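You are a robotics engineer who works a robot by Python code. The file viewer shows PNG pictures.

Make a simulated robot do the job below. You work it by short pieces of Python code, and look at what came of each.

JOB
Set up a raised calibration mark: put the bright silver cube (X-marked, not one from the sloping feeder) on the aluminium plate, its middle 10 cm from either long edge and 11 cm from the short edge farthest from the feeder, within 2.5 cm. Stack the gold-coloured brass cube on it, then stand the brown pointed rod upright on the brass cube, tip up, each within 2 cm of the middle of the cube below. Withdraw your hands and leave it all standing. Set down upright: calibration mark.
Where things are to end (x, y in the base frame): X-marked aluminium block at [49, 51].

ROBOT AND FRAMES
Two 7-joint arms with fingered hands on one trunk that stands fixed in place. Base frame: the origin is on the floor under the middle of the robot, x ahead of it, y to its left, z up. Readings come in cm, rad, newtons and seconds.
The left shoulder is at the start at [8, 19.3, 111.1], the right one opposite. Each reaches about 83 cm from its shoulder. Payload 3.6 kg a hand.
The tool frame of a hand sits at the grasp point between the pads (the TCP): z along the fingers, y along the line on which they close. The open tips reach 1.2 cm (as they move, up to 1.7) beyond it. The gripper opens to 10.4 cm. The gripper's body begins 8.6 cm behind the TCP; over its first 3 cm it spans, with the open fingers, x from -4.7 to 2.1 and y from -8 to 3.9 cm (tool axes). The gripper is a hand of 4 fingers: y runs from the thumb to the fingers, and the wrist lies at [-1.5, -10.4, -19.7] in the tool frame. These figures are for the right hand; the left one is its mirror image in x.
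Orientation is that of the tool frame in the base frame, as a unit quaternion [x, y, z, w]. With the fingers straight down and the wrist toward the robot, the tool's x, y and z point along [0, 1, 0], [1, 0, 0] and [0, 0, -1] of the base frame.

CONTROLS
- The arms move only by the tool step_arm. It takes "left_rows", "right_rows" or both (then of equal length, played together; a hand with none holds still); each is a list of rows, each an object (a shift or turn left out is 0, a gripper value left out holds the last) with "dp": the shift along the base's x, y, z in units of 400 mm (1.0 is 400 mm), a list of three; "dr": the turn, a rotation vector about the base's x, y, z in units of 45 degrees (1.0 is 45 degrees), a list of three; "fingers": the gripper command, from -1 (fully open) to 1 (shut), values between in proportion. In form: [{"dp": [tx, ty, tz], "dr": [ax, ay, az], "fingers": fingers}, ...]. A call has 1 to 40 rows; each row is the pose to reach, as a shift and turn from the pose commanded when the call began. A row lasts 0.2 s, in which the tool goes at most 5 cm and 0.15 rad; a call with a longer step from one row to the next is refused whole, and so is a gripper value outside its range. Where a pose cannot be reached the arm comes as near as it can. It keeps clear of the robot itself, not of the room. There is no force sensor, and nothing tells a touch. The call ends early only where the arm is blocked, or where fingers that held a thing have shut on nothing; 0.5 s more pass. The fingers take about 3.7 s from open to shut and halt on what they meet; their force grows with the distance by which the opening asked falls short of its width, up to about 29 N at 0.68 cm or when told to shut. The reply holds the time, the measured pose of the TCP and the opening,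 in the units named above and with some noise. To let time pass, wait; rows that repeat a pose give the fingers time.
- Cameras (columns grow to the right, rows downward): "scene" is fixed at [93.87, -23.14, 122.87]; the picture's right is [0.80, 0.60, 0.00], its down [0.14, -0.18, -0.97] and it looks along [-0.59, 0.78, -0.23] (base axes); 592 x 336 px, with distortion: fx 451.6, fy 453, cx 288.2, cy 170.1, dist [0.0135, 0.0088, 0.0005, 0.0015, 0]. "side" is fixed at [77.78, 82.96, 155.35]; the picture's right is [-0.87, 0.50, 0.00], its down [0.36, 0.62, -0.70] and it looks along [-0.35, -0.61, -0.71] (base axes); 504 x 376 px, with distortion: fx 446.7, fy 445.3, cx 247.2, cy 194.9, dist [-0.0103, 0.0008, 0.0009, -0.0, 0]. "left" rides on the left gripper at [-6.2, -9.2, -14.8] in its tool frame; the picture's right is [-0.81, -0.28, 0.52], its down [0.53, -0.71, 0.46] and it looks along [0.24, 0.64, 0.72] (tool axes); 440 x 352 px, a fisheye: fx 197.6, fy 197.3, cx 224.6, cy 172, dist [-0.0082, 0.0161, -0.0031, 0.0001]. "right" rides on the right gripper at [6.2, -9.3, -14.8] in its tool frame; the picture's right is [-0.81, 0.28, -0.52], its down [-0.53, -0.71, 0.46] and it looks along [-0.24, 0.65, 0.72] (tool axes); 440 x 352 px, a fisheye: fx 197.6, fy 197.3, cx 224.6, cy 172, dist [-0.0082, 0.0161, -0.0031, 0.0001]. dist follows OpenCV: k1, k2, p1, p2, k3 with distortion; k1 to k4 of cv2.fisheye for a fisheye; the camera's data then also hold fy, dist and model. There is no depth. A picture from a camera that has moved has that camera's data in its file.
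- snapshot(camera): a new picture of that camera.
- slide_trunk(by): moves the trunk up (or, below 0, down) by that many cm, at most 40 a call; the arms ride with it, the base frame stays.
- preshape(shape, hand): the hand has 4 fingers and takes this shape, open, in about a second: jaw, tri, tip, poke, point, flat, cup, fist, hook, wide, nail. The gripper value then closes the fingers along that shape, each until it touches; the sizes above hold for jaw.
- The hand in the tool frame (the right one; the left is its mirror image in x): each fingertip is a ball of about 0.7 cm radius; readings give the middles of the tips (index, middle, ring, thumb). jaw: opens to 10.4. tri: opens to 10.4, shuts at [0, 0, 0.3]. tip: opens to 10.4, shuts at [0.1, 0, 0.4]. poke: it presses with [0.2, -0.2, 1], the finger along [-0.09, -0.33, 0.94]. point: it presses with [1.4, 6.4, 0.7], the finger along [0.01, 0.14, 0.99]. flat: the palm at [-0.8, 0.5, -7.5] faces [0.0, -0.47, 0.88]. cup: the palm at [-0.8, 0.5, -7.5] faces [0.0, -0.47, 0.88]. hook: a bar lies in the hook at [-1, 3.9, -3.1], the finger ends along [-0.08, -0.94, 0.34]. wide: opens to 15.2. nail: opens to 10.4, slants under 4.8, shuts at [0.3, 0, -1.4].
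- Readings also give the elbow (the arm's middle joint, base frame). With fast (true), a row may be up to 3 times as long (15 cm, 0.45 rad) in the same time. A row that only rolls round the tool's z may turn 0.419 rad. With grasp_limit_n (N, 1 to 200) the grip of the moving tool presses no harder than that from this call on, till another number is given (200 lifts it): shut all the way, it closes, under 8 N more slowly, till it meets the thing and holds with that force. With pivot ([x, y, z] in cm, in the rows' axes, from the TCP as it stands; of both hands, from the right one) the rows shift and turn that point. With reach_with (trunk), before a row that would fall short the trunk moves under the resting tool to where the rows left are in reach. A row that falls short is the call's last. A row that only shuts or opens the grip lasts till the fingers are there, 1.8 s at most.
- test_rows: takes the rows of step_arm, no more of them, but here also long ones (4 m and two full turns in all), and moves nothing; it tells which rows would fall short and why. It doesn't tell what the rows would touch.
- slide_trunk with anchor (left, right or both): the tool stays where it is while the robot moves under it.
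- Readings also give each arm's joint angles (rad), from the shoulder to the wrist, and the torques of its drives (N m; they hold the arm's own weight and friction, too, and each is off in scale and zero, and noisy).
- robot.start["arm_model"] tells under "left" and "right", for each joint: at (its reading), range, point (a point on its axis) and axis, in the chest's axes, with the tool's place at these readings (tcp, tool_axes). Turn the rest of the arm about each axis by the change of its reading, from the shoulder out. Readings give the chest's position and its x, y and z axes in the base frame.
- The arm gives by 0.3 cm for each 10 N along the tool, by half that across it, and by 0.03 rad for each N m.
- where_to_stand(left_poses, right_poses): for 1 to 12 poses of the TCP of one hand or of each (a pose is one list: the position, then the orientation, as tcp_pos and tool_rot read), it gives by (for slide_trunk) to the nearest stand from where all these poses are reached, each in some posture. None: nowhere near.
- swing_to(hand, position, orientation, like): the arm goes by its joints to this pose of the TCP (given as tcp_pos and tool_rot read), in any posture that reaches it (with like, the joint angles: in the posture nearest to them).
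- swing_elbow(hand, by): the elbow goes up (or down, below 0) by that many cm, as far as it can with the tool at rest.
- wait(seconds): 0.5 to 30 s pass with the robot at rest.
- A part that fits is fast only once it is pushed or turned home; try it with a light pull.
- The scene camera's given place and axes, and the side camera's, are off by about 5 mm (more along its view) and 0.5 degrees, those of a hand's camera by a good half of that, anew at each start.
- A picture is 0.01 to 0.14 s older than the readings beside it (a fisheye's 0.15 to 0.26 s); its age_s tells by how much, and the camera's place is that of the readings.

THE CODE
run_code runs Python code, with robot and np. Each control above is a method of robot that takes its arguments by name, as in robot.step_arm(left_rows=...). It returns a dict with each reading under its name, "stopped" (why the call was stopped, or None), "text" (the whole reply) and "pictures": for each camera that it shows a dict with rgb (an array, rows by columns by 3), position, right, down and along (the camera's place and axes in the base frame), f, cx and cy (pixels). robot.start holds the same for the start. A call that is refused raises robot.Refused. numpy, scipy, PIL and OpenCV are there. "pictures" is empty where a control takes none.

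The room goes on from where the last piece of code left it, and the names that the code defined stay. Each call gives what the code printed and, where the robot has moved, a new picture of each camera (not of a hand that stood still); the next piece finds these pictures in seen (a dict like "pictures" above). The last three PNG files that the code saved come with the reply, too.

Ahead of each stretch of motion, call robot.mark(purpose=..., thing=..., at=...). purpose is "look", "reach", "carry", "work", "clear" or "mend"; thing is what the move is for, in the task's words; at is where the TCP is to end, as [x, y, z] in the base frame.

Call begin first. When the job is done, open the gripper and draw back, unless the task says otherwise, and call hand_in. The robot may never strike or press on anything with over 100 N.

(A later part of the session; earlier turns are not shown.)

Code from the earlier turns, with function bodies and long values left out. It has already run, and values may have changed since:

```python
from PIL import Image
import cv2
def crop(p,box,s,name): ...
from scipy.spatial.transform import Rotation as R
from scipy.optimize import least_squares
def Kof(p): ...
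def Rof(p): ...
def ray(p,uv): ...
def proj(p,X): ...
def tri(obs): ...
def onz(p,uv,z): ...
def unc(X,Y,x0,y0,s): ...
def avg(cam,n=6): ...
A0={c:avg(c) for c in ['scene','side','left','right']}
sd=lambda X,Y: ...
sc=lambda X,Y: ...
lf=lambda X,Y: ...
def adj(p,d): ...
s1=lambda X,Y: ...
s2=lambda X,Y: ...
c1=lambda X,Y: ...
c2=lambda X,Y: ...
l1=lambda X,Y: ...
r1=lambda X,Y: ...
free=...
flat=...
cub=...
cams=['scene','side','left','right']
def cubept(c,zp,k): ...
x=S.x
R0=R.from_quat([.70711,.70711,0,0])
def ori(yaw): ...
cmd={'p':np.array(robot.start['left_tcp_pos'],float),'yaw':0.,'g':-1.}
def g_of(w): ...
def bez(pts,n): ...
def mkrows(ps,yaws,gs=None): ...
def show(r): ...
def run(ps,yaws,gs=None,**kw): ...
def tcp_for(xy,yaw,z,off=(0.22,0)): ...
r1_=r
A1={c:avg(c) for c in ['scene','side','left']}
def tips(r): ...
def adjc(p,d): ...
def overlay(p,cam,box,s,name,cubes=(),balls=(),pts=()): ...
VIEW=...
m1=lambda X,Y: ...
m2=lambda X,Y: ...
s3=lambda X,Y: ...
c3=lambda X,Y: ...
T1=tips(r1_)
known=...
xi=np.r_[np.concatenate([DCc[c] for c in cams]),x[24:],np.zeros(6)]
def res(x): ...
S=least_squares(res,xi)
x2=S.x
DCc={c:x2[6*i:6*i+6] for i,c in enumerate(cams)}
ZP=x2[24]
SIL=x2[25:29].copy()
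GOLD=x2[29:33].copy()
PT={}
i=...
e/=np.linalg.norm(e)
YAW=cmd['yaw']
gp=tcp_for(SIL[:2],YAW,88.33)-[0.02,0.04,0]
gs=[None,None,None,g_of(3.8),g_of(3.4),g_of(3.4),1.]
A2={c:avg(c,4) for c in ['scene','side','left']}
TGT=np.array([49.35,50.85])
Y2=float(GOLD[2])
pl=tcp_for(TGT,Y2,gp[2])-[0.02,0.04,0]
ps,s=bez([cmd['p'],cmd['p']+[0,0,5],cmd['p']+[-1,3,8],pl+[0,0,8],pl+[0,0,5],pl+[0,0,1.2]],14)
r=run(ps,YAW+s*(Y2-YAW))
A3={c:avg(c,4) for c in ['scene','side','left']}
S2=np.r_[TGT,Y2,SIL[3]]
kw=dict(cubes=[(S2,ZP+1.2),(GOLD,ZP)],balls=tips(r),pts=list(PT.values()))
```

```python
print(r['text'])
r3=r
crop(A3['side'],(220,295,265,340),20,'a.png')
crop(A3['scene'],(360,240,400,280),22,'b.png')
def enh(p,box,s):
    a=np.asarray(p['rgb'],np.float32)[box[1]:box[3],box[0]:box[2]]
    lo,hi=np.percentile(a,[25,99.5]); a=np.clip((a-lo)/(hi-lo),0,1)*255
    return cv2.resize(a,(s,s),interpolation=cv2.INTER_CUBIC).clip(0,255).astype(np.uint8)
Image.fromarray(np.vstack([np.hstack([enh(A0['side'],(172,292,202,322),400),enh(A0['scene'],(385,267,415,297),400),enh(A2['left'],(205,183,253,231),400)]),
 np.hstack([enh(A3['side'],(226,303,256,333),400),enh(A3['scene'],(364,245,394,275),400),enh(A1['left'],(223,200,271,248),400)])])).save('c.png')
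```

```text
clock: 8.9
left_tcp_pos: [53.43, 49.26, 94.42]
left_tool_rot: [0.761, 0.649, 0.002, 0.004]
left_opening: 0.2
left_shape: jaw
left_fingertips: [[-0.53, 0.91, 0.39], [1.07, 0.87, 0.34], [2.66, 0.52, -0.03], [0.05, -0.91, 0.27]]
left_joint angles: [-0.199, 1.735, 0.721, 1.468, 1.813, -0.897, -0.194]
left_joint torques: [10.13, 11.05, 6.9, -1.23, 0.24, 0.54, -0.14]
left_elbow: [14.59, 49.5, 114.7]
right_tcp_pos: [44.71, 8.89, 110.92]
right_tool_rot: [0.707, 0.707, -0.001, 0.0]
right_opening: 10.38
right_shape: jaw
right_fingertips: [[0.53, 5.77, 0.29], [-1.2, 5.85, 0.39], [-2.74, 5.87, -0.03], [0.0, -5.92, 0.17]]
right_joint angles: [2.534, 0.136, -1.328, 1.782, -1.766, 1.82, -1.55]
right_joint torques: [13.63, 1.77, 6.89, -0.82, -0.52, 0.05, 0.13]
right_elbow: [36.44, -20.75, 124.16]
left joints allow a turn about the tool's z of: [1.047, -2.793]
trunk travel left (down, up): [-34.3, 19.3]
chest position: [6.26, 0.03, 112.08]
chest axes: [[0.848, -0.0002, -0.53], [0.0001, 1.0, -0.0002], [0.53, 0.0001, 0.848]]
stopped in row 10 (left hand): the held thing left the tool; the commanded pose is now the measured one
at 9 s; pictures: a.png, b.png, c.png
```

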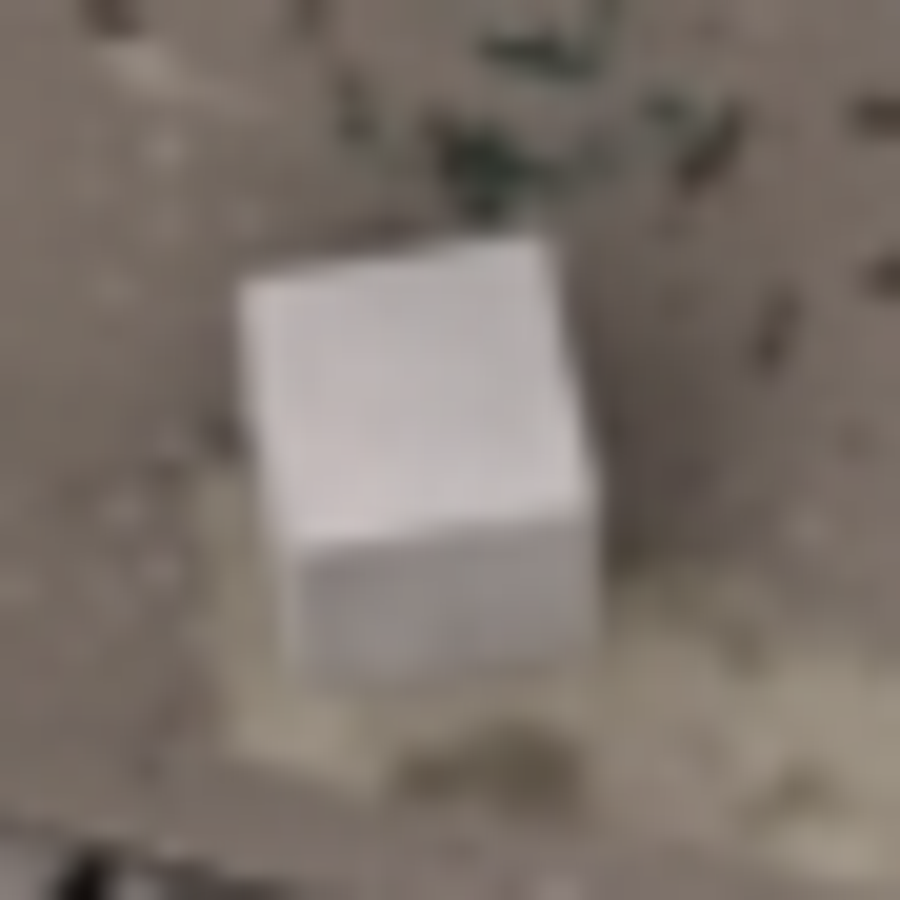

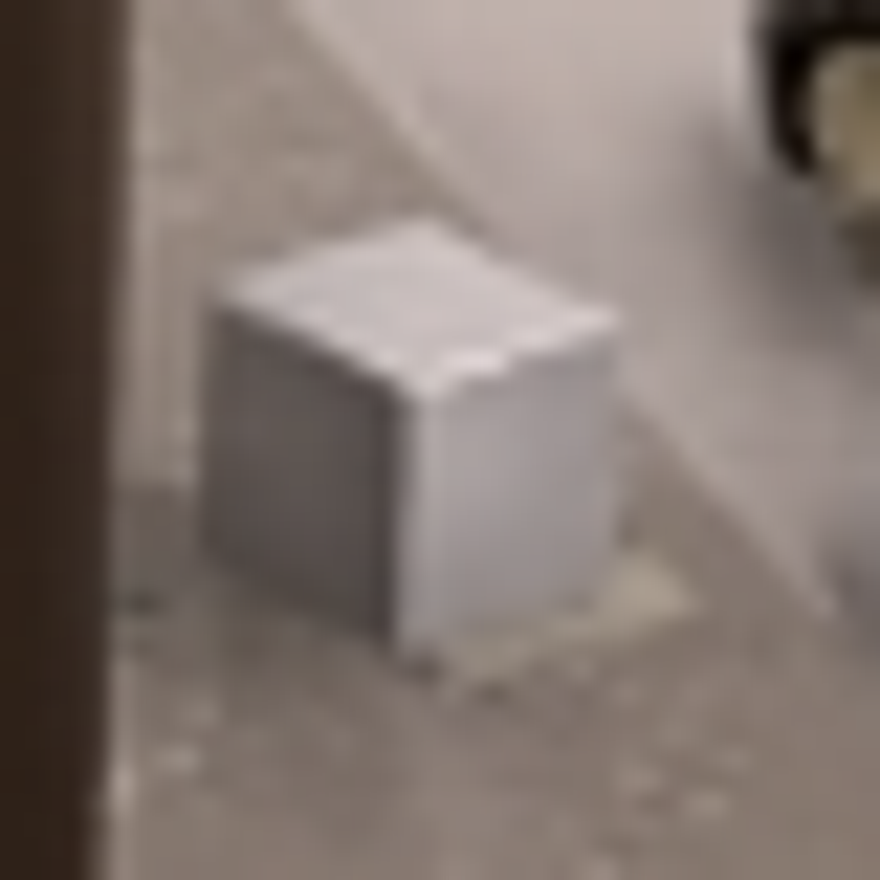

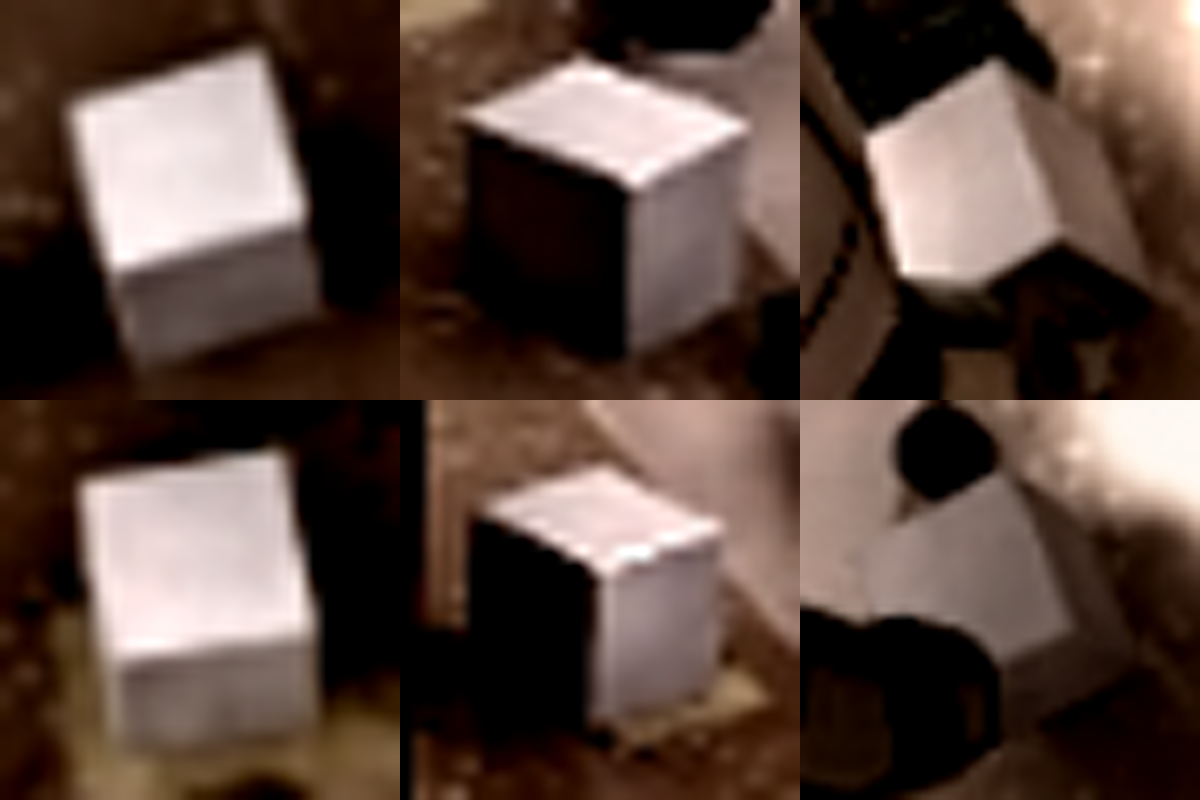

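```python
CS=adjc(A0['side'],DCc['side']); CC=adjc(A0['scene'],DCc['scene'])
def fitcube(obs,init,z=None,size=2.42):
    def f(v):
        return np.concatenate([proj(p,cubept([*v[:3],size],v[3] if z is None else z,k))[0]-u for k,(p,u) in obs])
    S=least_squares(f,init); return S.x,np.degrees(S.x[2]),np.sqrt(np.mean(S.fun**2))
a=lambda X,Y:(CS,unc(X,Y,220,295,20)); b=lambda X,Y:(CC,unc(X,Y,360,240,22))
obs=[((1,-1,1),a(238,278)),((-1,-1,1),a(548,236)),((-1,1,1),a(602,503)),((1,1,1),a(282,548)),((-1,1,0),a(600,645)),
 ((-1,-1,1),b(213,293)),((1,-1,1),b(415,398)),((1,1,1),b(630,318)),((-1,1,1),b(428,216)),((1,-1,0),b(398,660)),((-1,-1,0),b(203,545))]
print(fitcube(obs,[59,50,-.3,86.4])); F=fitcube(obs,[59,50,-.3,86.4],z=ZP);print(F)
print(tri([(A0['left'],(276.5,12)),(A0['right'],(285,101))]))
im=[np.array(Image.fromarray(A0[c]['rgb'].astype(np.uint8)).crop(bx).resize((600,600),Image.BICUBIC)) for c,bx in [('left',(250,0,300,50)),('right',(265,70,315,120))]]
Image.fromarray(np.hstack(im)).save('a.png')
```

```text
(array([59.34, 50.01, -0.36, 86.39]), np.float64(-20.36219982829588), np.float64(0.3617742237731255))
(array([59.34, 50.01, -0.36, 86.4 ]), np.float64(-20.362049533117098), np.float64(0.36182614679366154))
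(array([134.9 , -14.61,  89.26]), [array([0.1, 0.1]), array([ 0.1, -0.2])])
at 9 s; pictures: a.png
```

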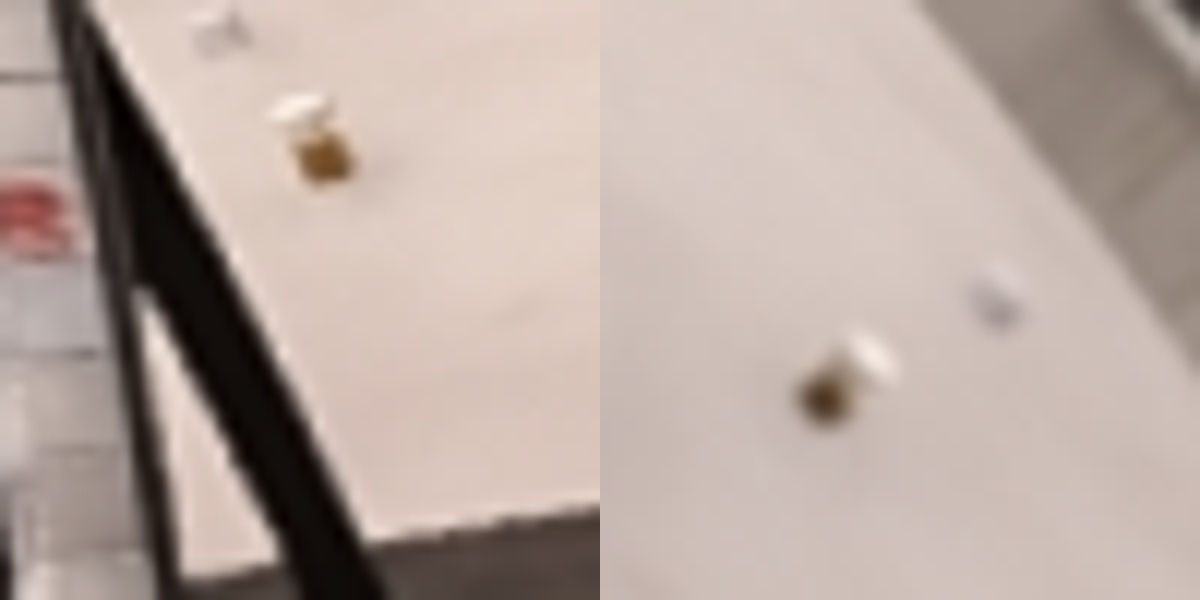

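```python
S3=np.r_[F[0][:3],2.42]
print(tri([(CS,unc(460,720,130,200,5)),(CC,unc(880,450,260,190,6))]))
for uv in [(473,690),(446,750),(540,760)]: print(onz(CS,unc(*uv,130,200,5),87.4))
Y3=float(S3[2])
gp=tcp_for(S3[:2],Y3,87.85,off=(0.15,0))
for w in (4.0,3.4,2.1):
    print(w,gp+ori(Y3).apply([[-.6,w/2+.7,.4],[1.1,w/2+.72,.35],[2.73,w/2+.8,0],[0,-w/2-.7,.3]]))
bl=gp+ori(Y3).apply([[-.6,2.5,.4],[1.1,2.5,.35],[2.73,2.6,0],[0,-2.5,.3]])
overlay(A3['side'],'side',(200,285,290,375),10,'a.png',cubes=[(S3,ZP)],balls=bl)
overlay(A3['scene'],'scene',(345,215,435,305),10,'b.png',cubes=[(S3,ZP)],balls=bl)
```

```text
(array([64.  , 52.19, 87.02]), [array([ 0.3, -0.3]), array([0.4, 0.2])])
[63.3  51.68 87.4 ]
[64.99 53.05 87.4 ]
[62.57 54.82 87.4 ]
4.0 [[61.61 48.37 87.45]
 [62.22 49.95 87.5 ]
 [62.86 51.45 87.85]
 [56.75 50.81 87.55]]
3.4 [[61.33 48.47 87.45]
 [61.94 50.06 87.5 ]
 [62.58 51.56 87.85]
 [57.03 50.7  87.55]]
2.1 [[60.72 48.7  87.45]
 [61.33 50.28 87.5 ]
 [61.97 51.78 87.85]
 [57.64 50.48 87.55]]
at 9 s; pictures: a.png, b.png
```

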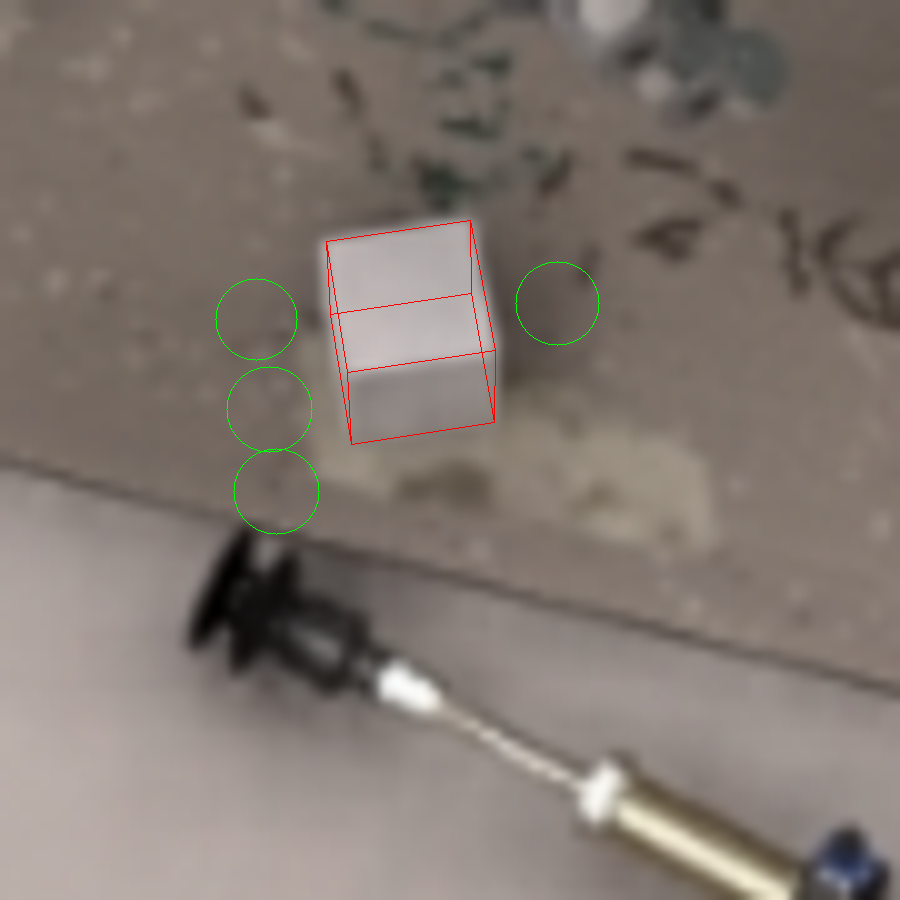

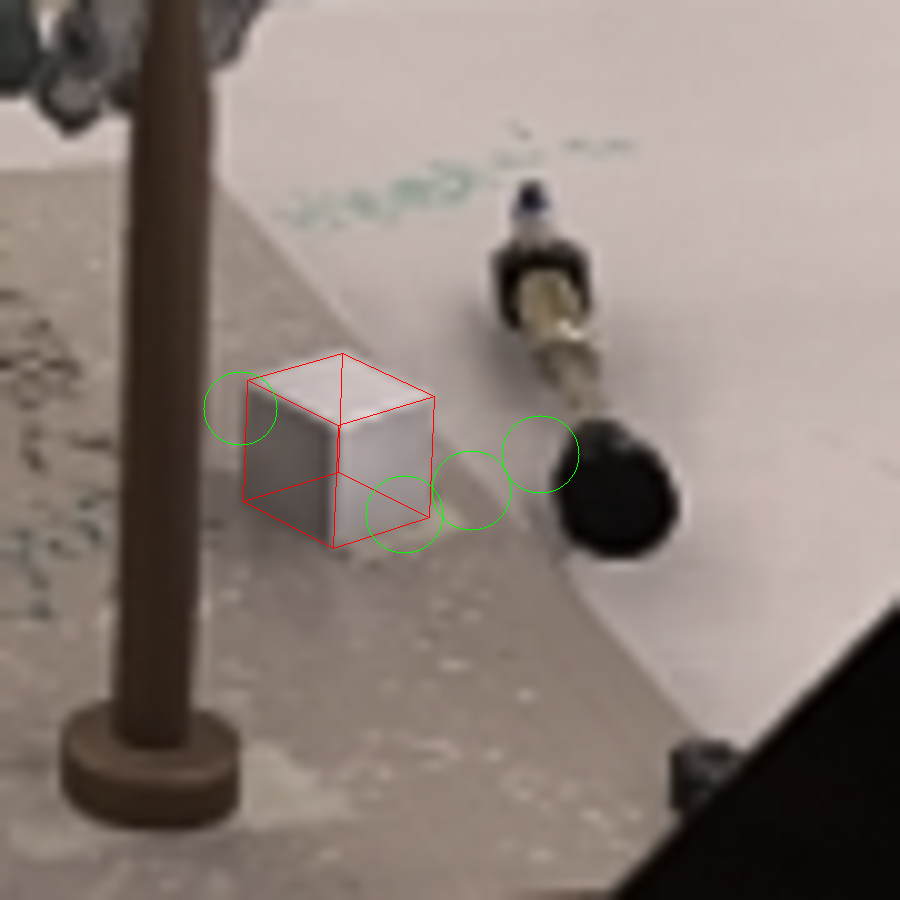

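```python
robot.mark(purpose='mend',thing='bright silver cube',at=gp.tolist())
r=robot.preshape(shape='tri',hand='left'); show(r)
def resync(rs):
    cmd['p']=np.mean([q['left_tcp_pos'] for q in rs],0); cmd['R']=R.from_quat([q['left_tool_rot'] for q in rs]).mean()
    cmd['yaw']=(cmd['R']*R0.inv()).as_rotvec()[2]
resync([r,r3])
def mkrows(ps,yaws,gs=None):
    rows=[]
    for i,(p,y) in enumerate(zip(ps,yaws)):
        Rt=y if isinstance(y,R) else ori(y)
        r={'dp':[float(v) for v in (p-cmd['p'])/40],'dr':((Rt*cmd['R'].inv()).as_rotvec()/(np.pi/4)).tolist()}
        if gs is not None and gs[i] is not None: r['fingers']=float(gs[i])
        rows.append(r)
    return rows
def run(ps,yaws,gs=None,**kw):
    r=robot.step_arm(left_rows=mkrows(ps,yaws,gs),**kw)
    cmd['p']=np.array(ps[-1],float); y=yaws[-1]; cmd['R']=y if isinstance(y,R) else ori(y); cmd['yaw']=(cmd['R']*R0.inv()).as_rotvec()[2]
    if r['stopped']: resync([r])
    show(r); print('cmd',cmd['p'],np.degrees(cmd['yaw']),'meas rot',np.degrees((R.from_quat(r['left_tool_rot'])*R0.inv()).as_rotvec())); return r
pre=gp+[0,0,3.2]
ps,s=bez([cmd['p'],pre+[0,0,3.3],pre],12)
y0=cmd['yaw']
gs=np.minimum(-1+(np.arange(1,13)/11)*(g_of(3.9)+1),g_of(3.9))
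r=run(ps,y0+s*(Y3-y0),gs)
A4={c:avg(c,4) for c in ['scene','side','left']}
kw=dict(cubes=[(S3,ZP),(GOLD,ZP)],balls=tips(r),pts=list(PT.values()))
overlay(A4['side'],'side',(190,255,290,355),10,'a.png',**kw)
overlay(A4['scene'],'scene',(330,170,440,280),9,'b.png',**kw)
overlay(A4['left'],'left',(160,130,300,270),7,'c.png',**kw)
```

```text
stopped None
clock 9.8
left_tcp_pos [53.44, 49.26, 94.42]
left_tool_rot [0.761, 0.649, 0.001, 0.003]
left_opening 9.75
left_fingertips [[-0.84, 5.61, 0.36], [0.85, 5.8, 0.38], [2.56, -0.88, -5.4], [0.01, -5.77, 0.27]]
left_elbow [14.41, 49.8, 114.59]
left_joint angles [-0.199, 1.735, 0.721, 1.468, 1.813, -0.897, -0.195]
left_joint torques [10.37, 10.61, 6.68, -1.21, 0.2, 0.67, -0.09]
chest position [6.29, 0.01, 112.08]
stopped None
clock 12.8
left_tcp_pos [59.28, 49.94, 90.97]
left_tool_rot [0.82, 0.572, 0.0, -0.002]
left_opening 3.83
left_fingertips [[-0.73, 2.74, 0.39], [0.9, 2.62, 0.35], [2.49, -0.66, -5.58], [-0.02, -2.81, 0.27]]
left_elbow [22.51, 46.4, 115.34]
left_joint angles [-0.604, 2.005, 0.869, 1.03, 2.311, -0.862, -0.74]
left_joint torques [14.45, 5.24, 5.35, -2.01, 0.32, 0.51, 0.01]
chest position [6.29, 0.01, 112.08]
cmd [59.28 49.87 91.05] -20.362049533117098 meas rot [  0.16   0.16 -20.2 ]
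at 13 s; pictures: scene, left, side, a.png, b.png, c.png
```

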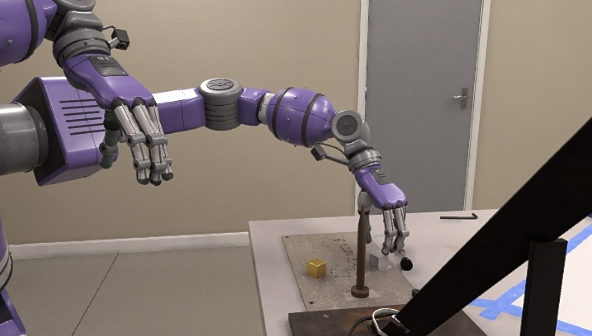

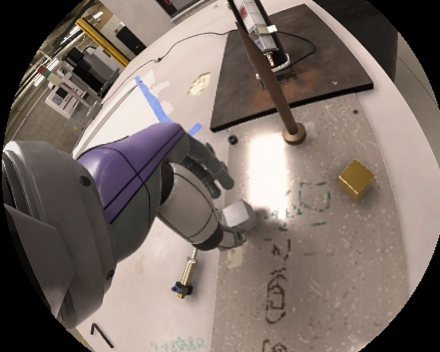

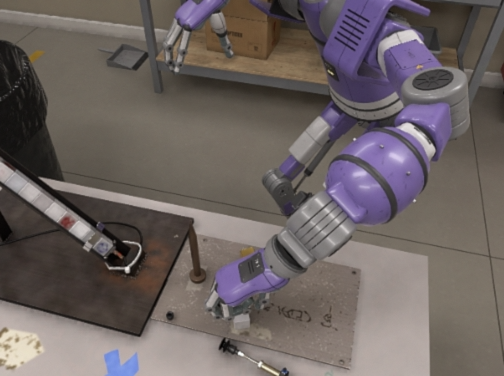

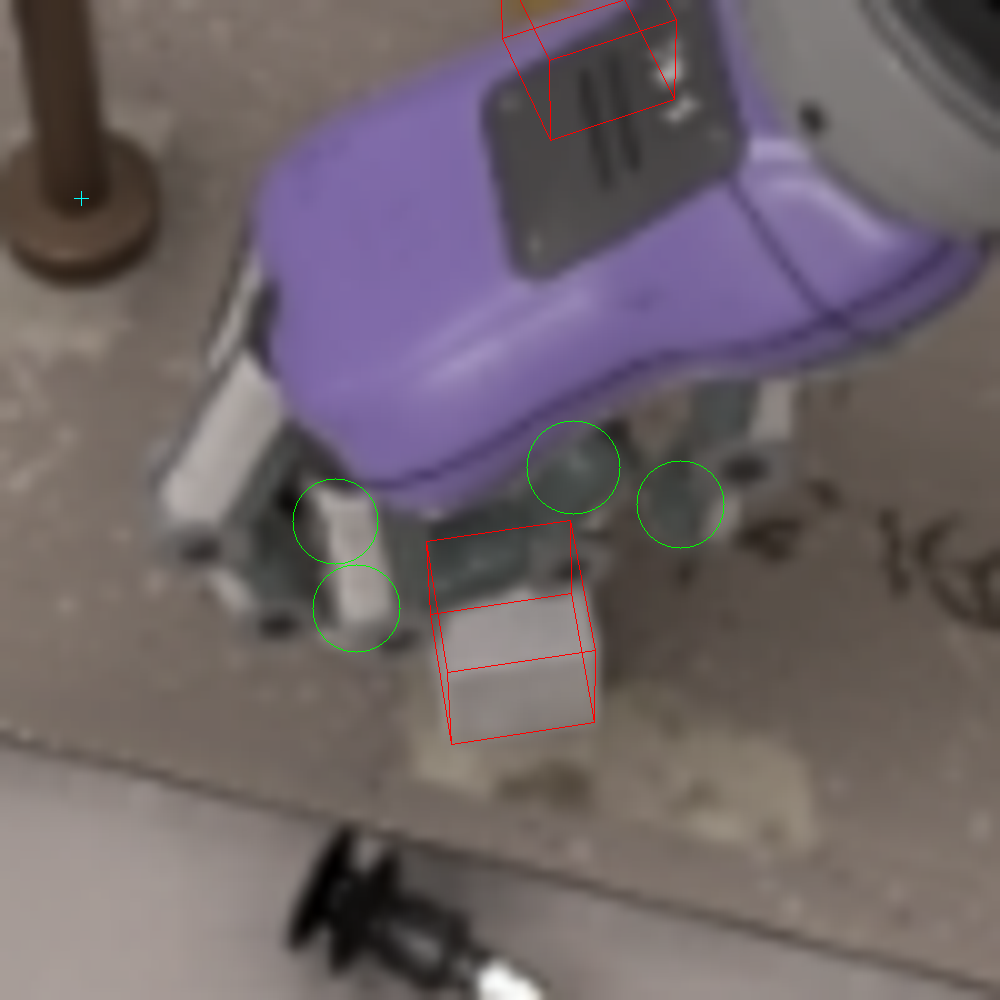

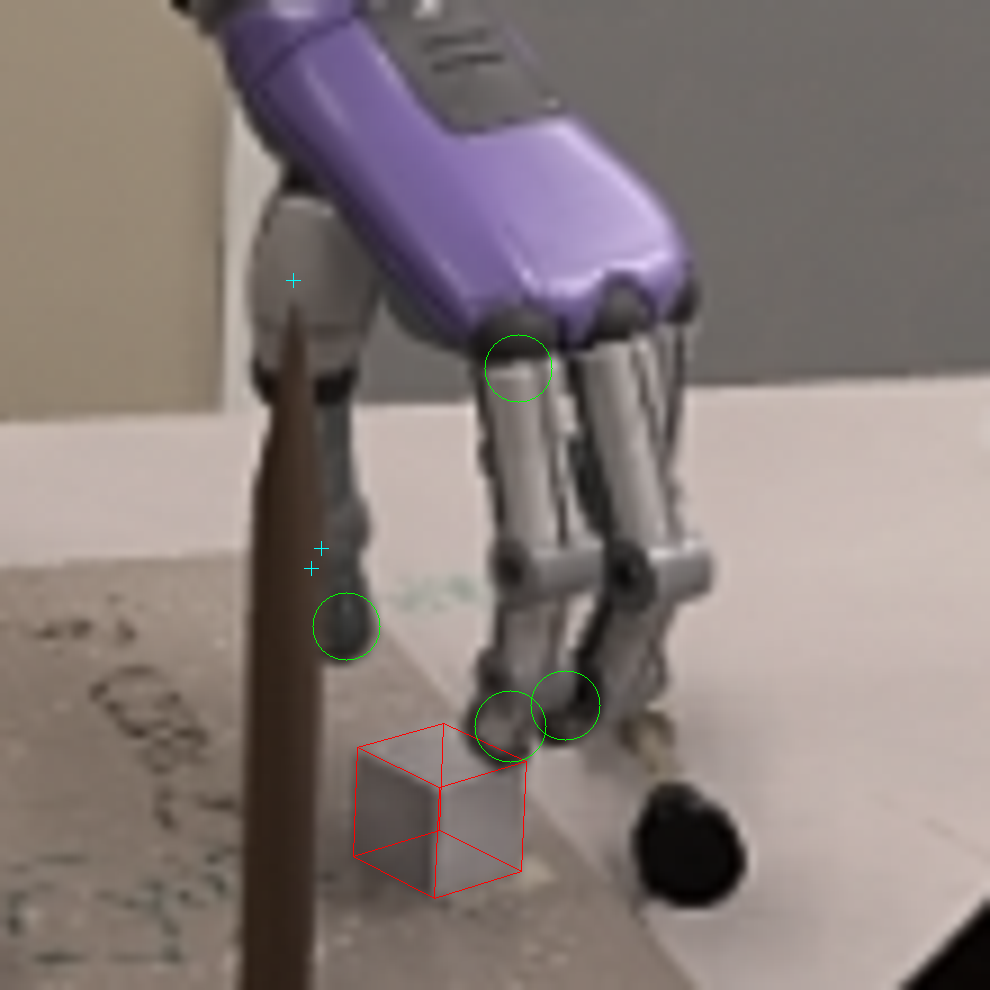

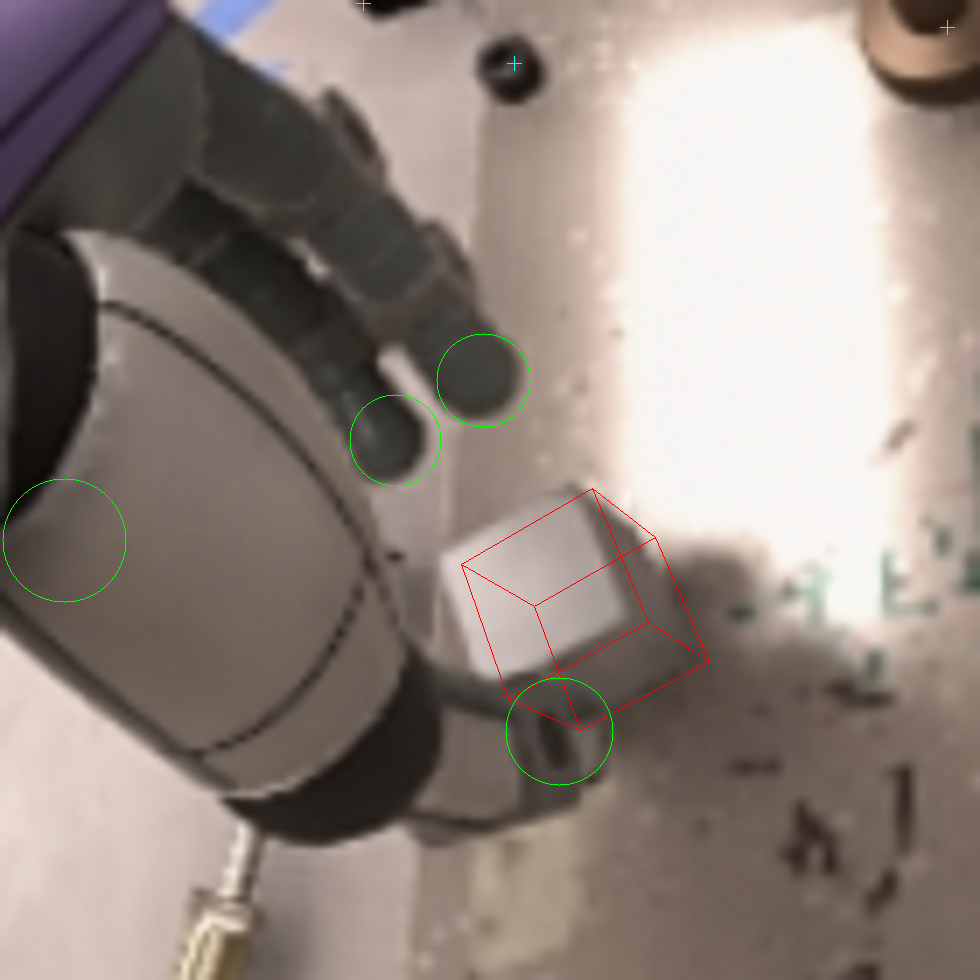

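```python
gp=tcp_for(S3[:2],Y3,87.87,off=(-0.05,-0.05))
robot.mark(purpose='mend',thing='bright silver cube',at=gp.tolist())
ps,s=bez([cmd['p'],gp+[0,0,2.2],gp+[0,0,1.2],gp],5)
ps=np.vstack([ps,gp,gp]); gs=[None,None,None,g_of(3.6),g_of(3.3),1.,1.]
r=run(ps,[Y3]*7,gs,grasp_limit_n=8)
rg=r
A5={c:avg(c,4) for c in ['scene','side','left']}
kw=dict(cubes=[(S3,ZP)],balls=tips(r))
overlay(A5['side'],'side',(205,280,275,350),14,'a.png',**kw)
overlay(A5['scene'],'scene',(345,215,415,285),14,'b.png',**kw)
overlay(A5['left'],'left',(180,140,300,260),8,'c.png',**kw)
```

```text
stopped None
clock 15.6
left_tcp_pos [59.39, 49.98, 87.74]
left_tool_rot [0.82, 0.572, 0.0, -0.002]
left_opening 2.04
left_fingertips [[-0.81, 1.71, 0.4], [0.91, 1.7, 0.44], [2.55, -0.75, -6.16], [-0.01, -1.95, 0.31]]
left_elbow [23.45, 46.33, 114.18]
left_joint angles [-0.7, 2.016, 0.888, 1.007, 2.361, -0.805, -0.796]
left_joint torques [14.61, 4.38, 5.3, -2.3, 0.39, 0.39, -0.07]
chest position [6.29, 0.01, 112.08]
cmd [59.4  50.04 87.87] -20.362049533117098 meas rot [  0.16   0.16 -20.2 ]
at 16 s; pictures: scene, left, side, a.png, b.png, c.png
```

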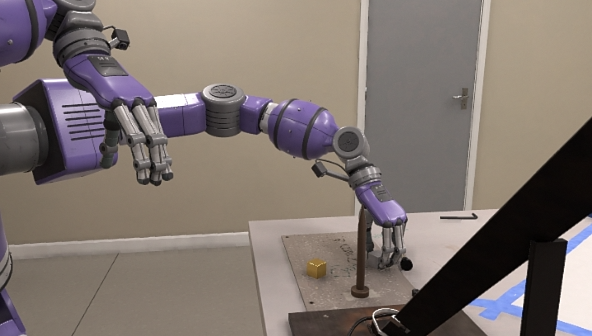

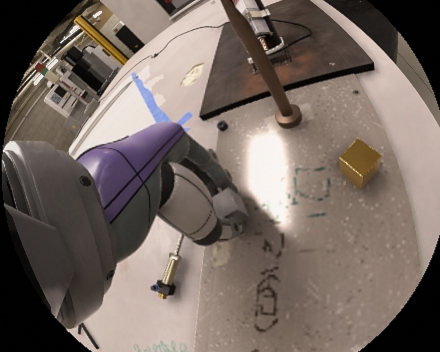

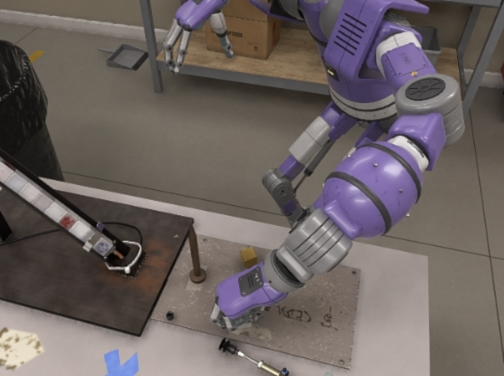

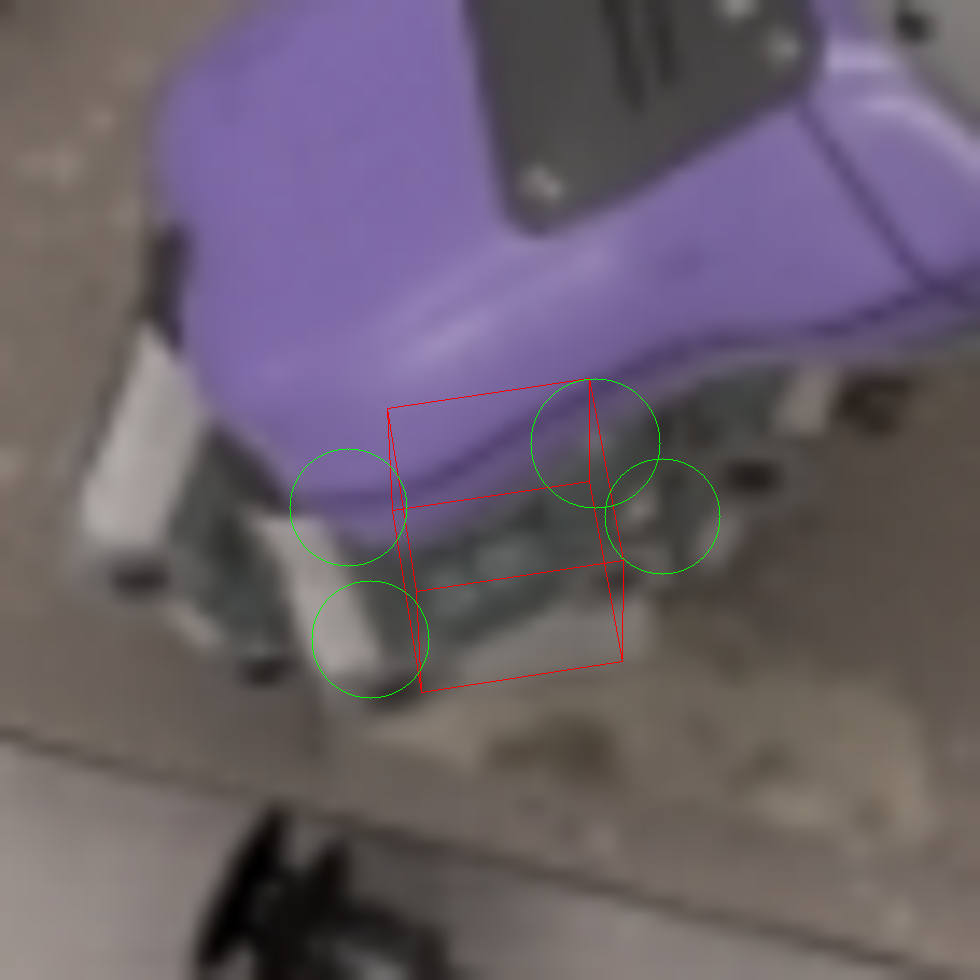

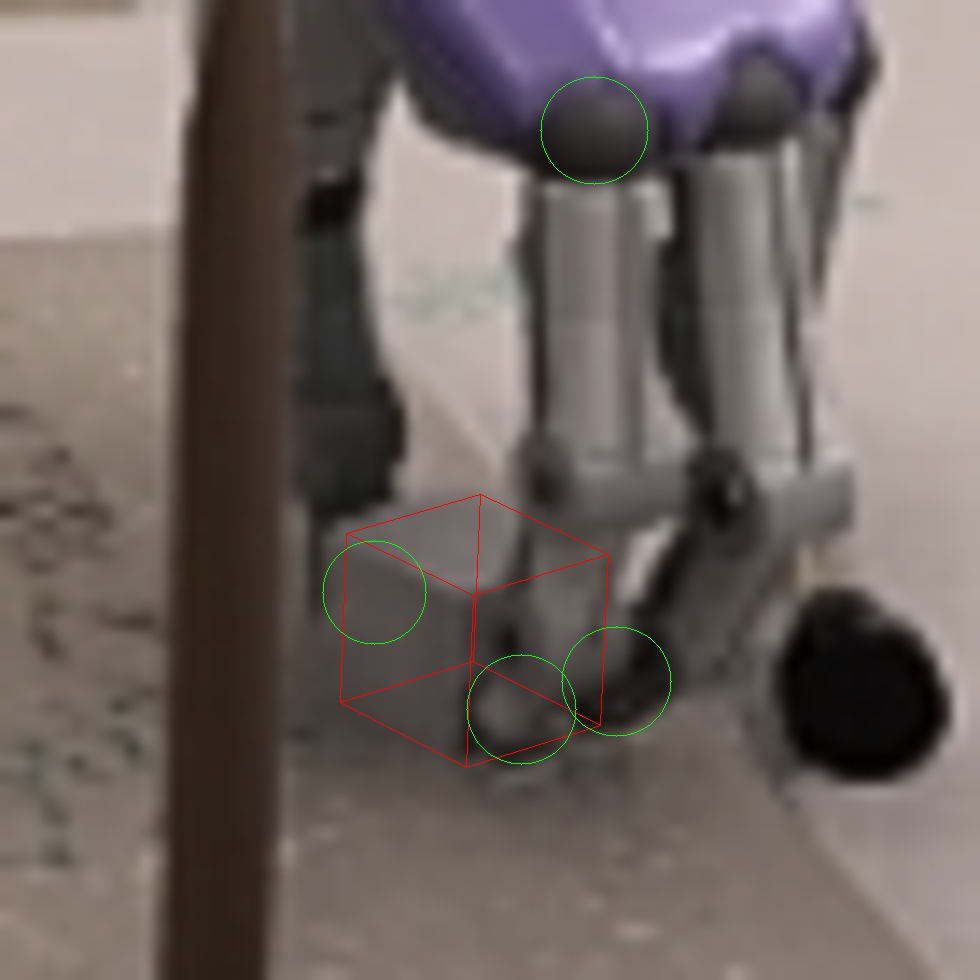

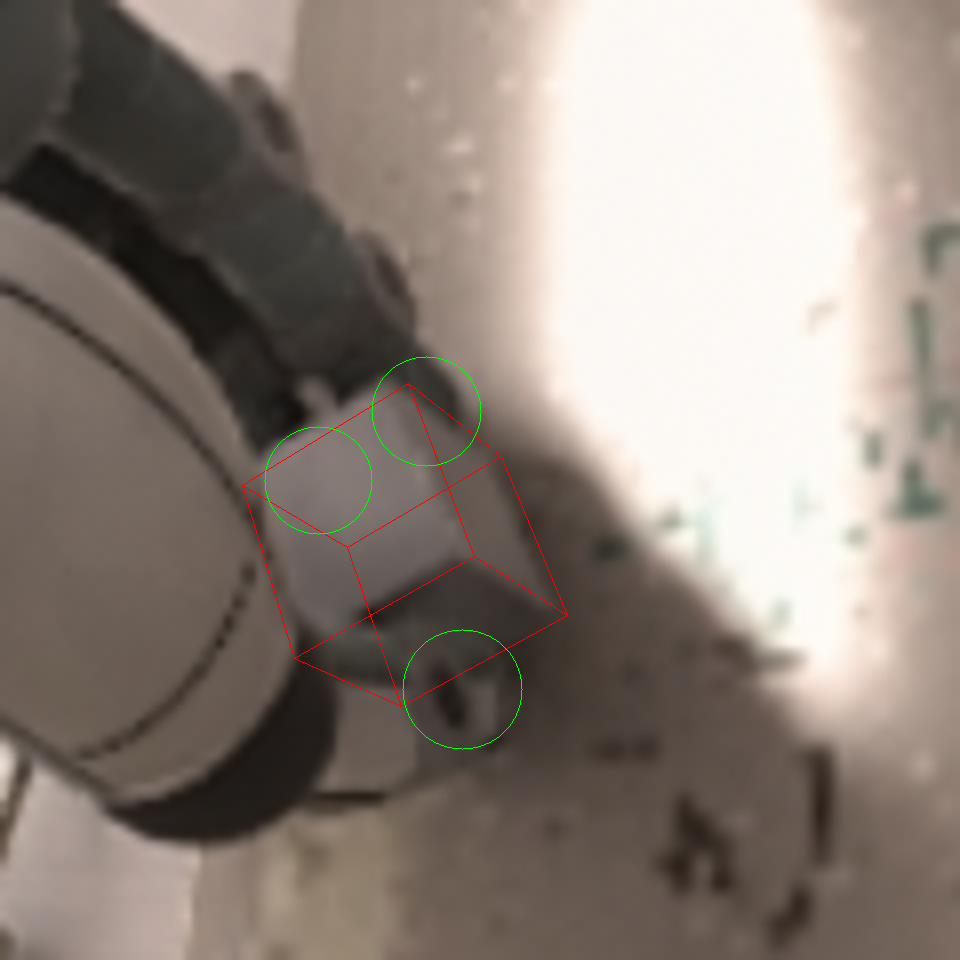

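```python
pl=tcp_for(TGT,Y2,gp[2],off=(0.03,-0.12))
robot.mark(purpose='carry',thing='bright silver cube',at=pl.tolist())
ps,s=bez([cmd['p'],cmd['p']+[0,0,2],cmd['p']+[0,0,3],pl+[0,0,3],pl+[0,0,2],pl+[0,0,.7]],12)
r=run(ps,Y3+s*(Y2-Y3))
A6={c:avg(c,4) for c in ['scene','side','left']}
S2=np.r_[TGT,Y2,2.42]
kw=dict(cubes=[(S2,ZP+.7),(GOLD,ZP)],balls=tips(r))
overlay(A6['side'],'side',(260,260,330,330),14,'a.png',**kw)
overlay(A6['scene'],'scene',(300,210,370,280),14,'b.png',**kw)
overlay(A6['left'],'left',(180,140,300,260),8,'c.png',**kw)
```

```text
stopped None
clock 18.4
left_tcp_pos [49.43, 50.82, 88.54]
left_tool_rot [0.757, 0.654, 0.0, 0.0]
left_opening 2.07
left_fingertips [[-0.84, 1.62, 0.43], [0.81, 1.77, 0.34], [2.5, -0.32, -6.63], [0.15, -1.97, 0.32]]
left_elbow [10.76, 50.52, 110.75]
left_joint angles [-0.23, 1.56, 0.71, 1.56, 1.695, -0.857, -0.216]
left_joint torques [8.69, 11.0, 6.83, -0.01, 0.22, 0.75, -0.04]
chest position [6.29, 0.01, 112.08]
cmd [49.46 50.8  88.57] -8.457133043423815 meas rot [ 0.    0.   -8.35]
at 18 s; pictures: scene, left, side, a.png, b.png, c.png
```

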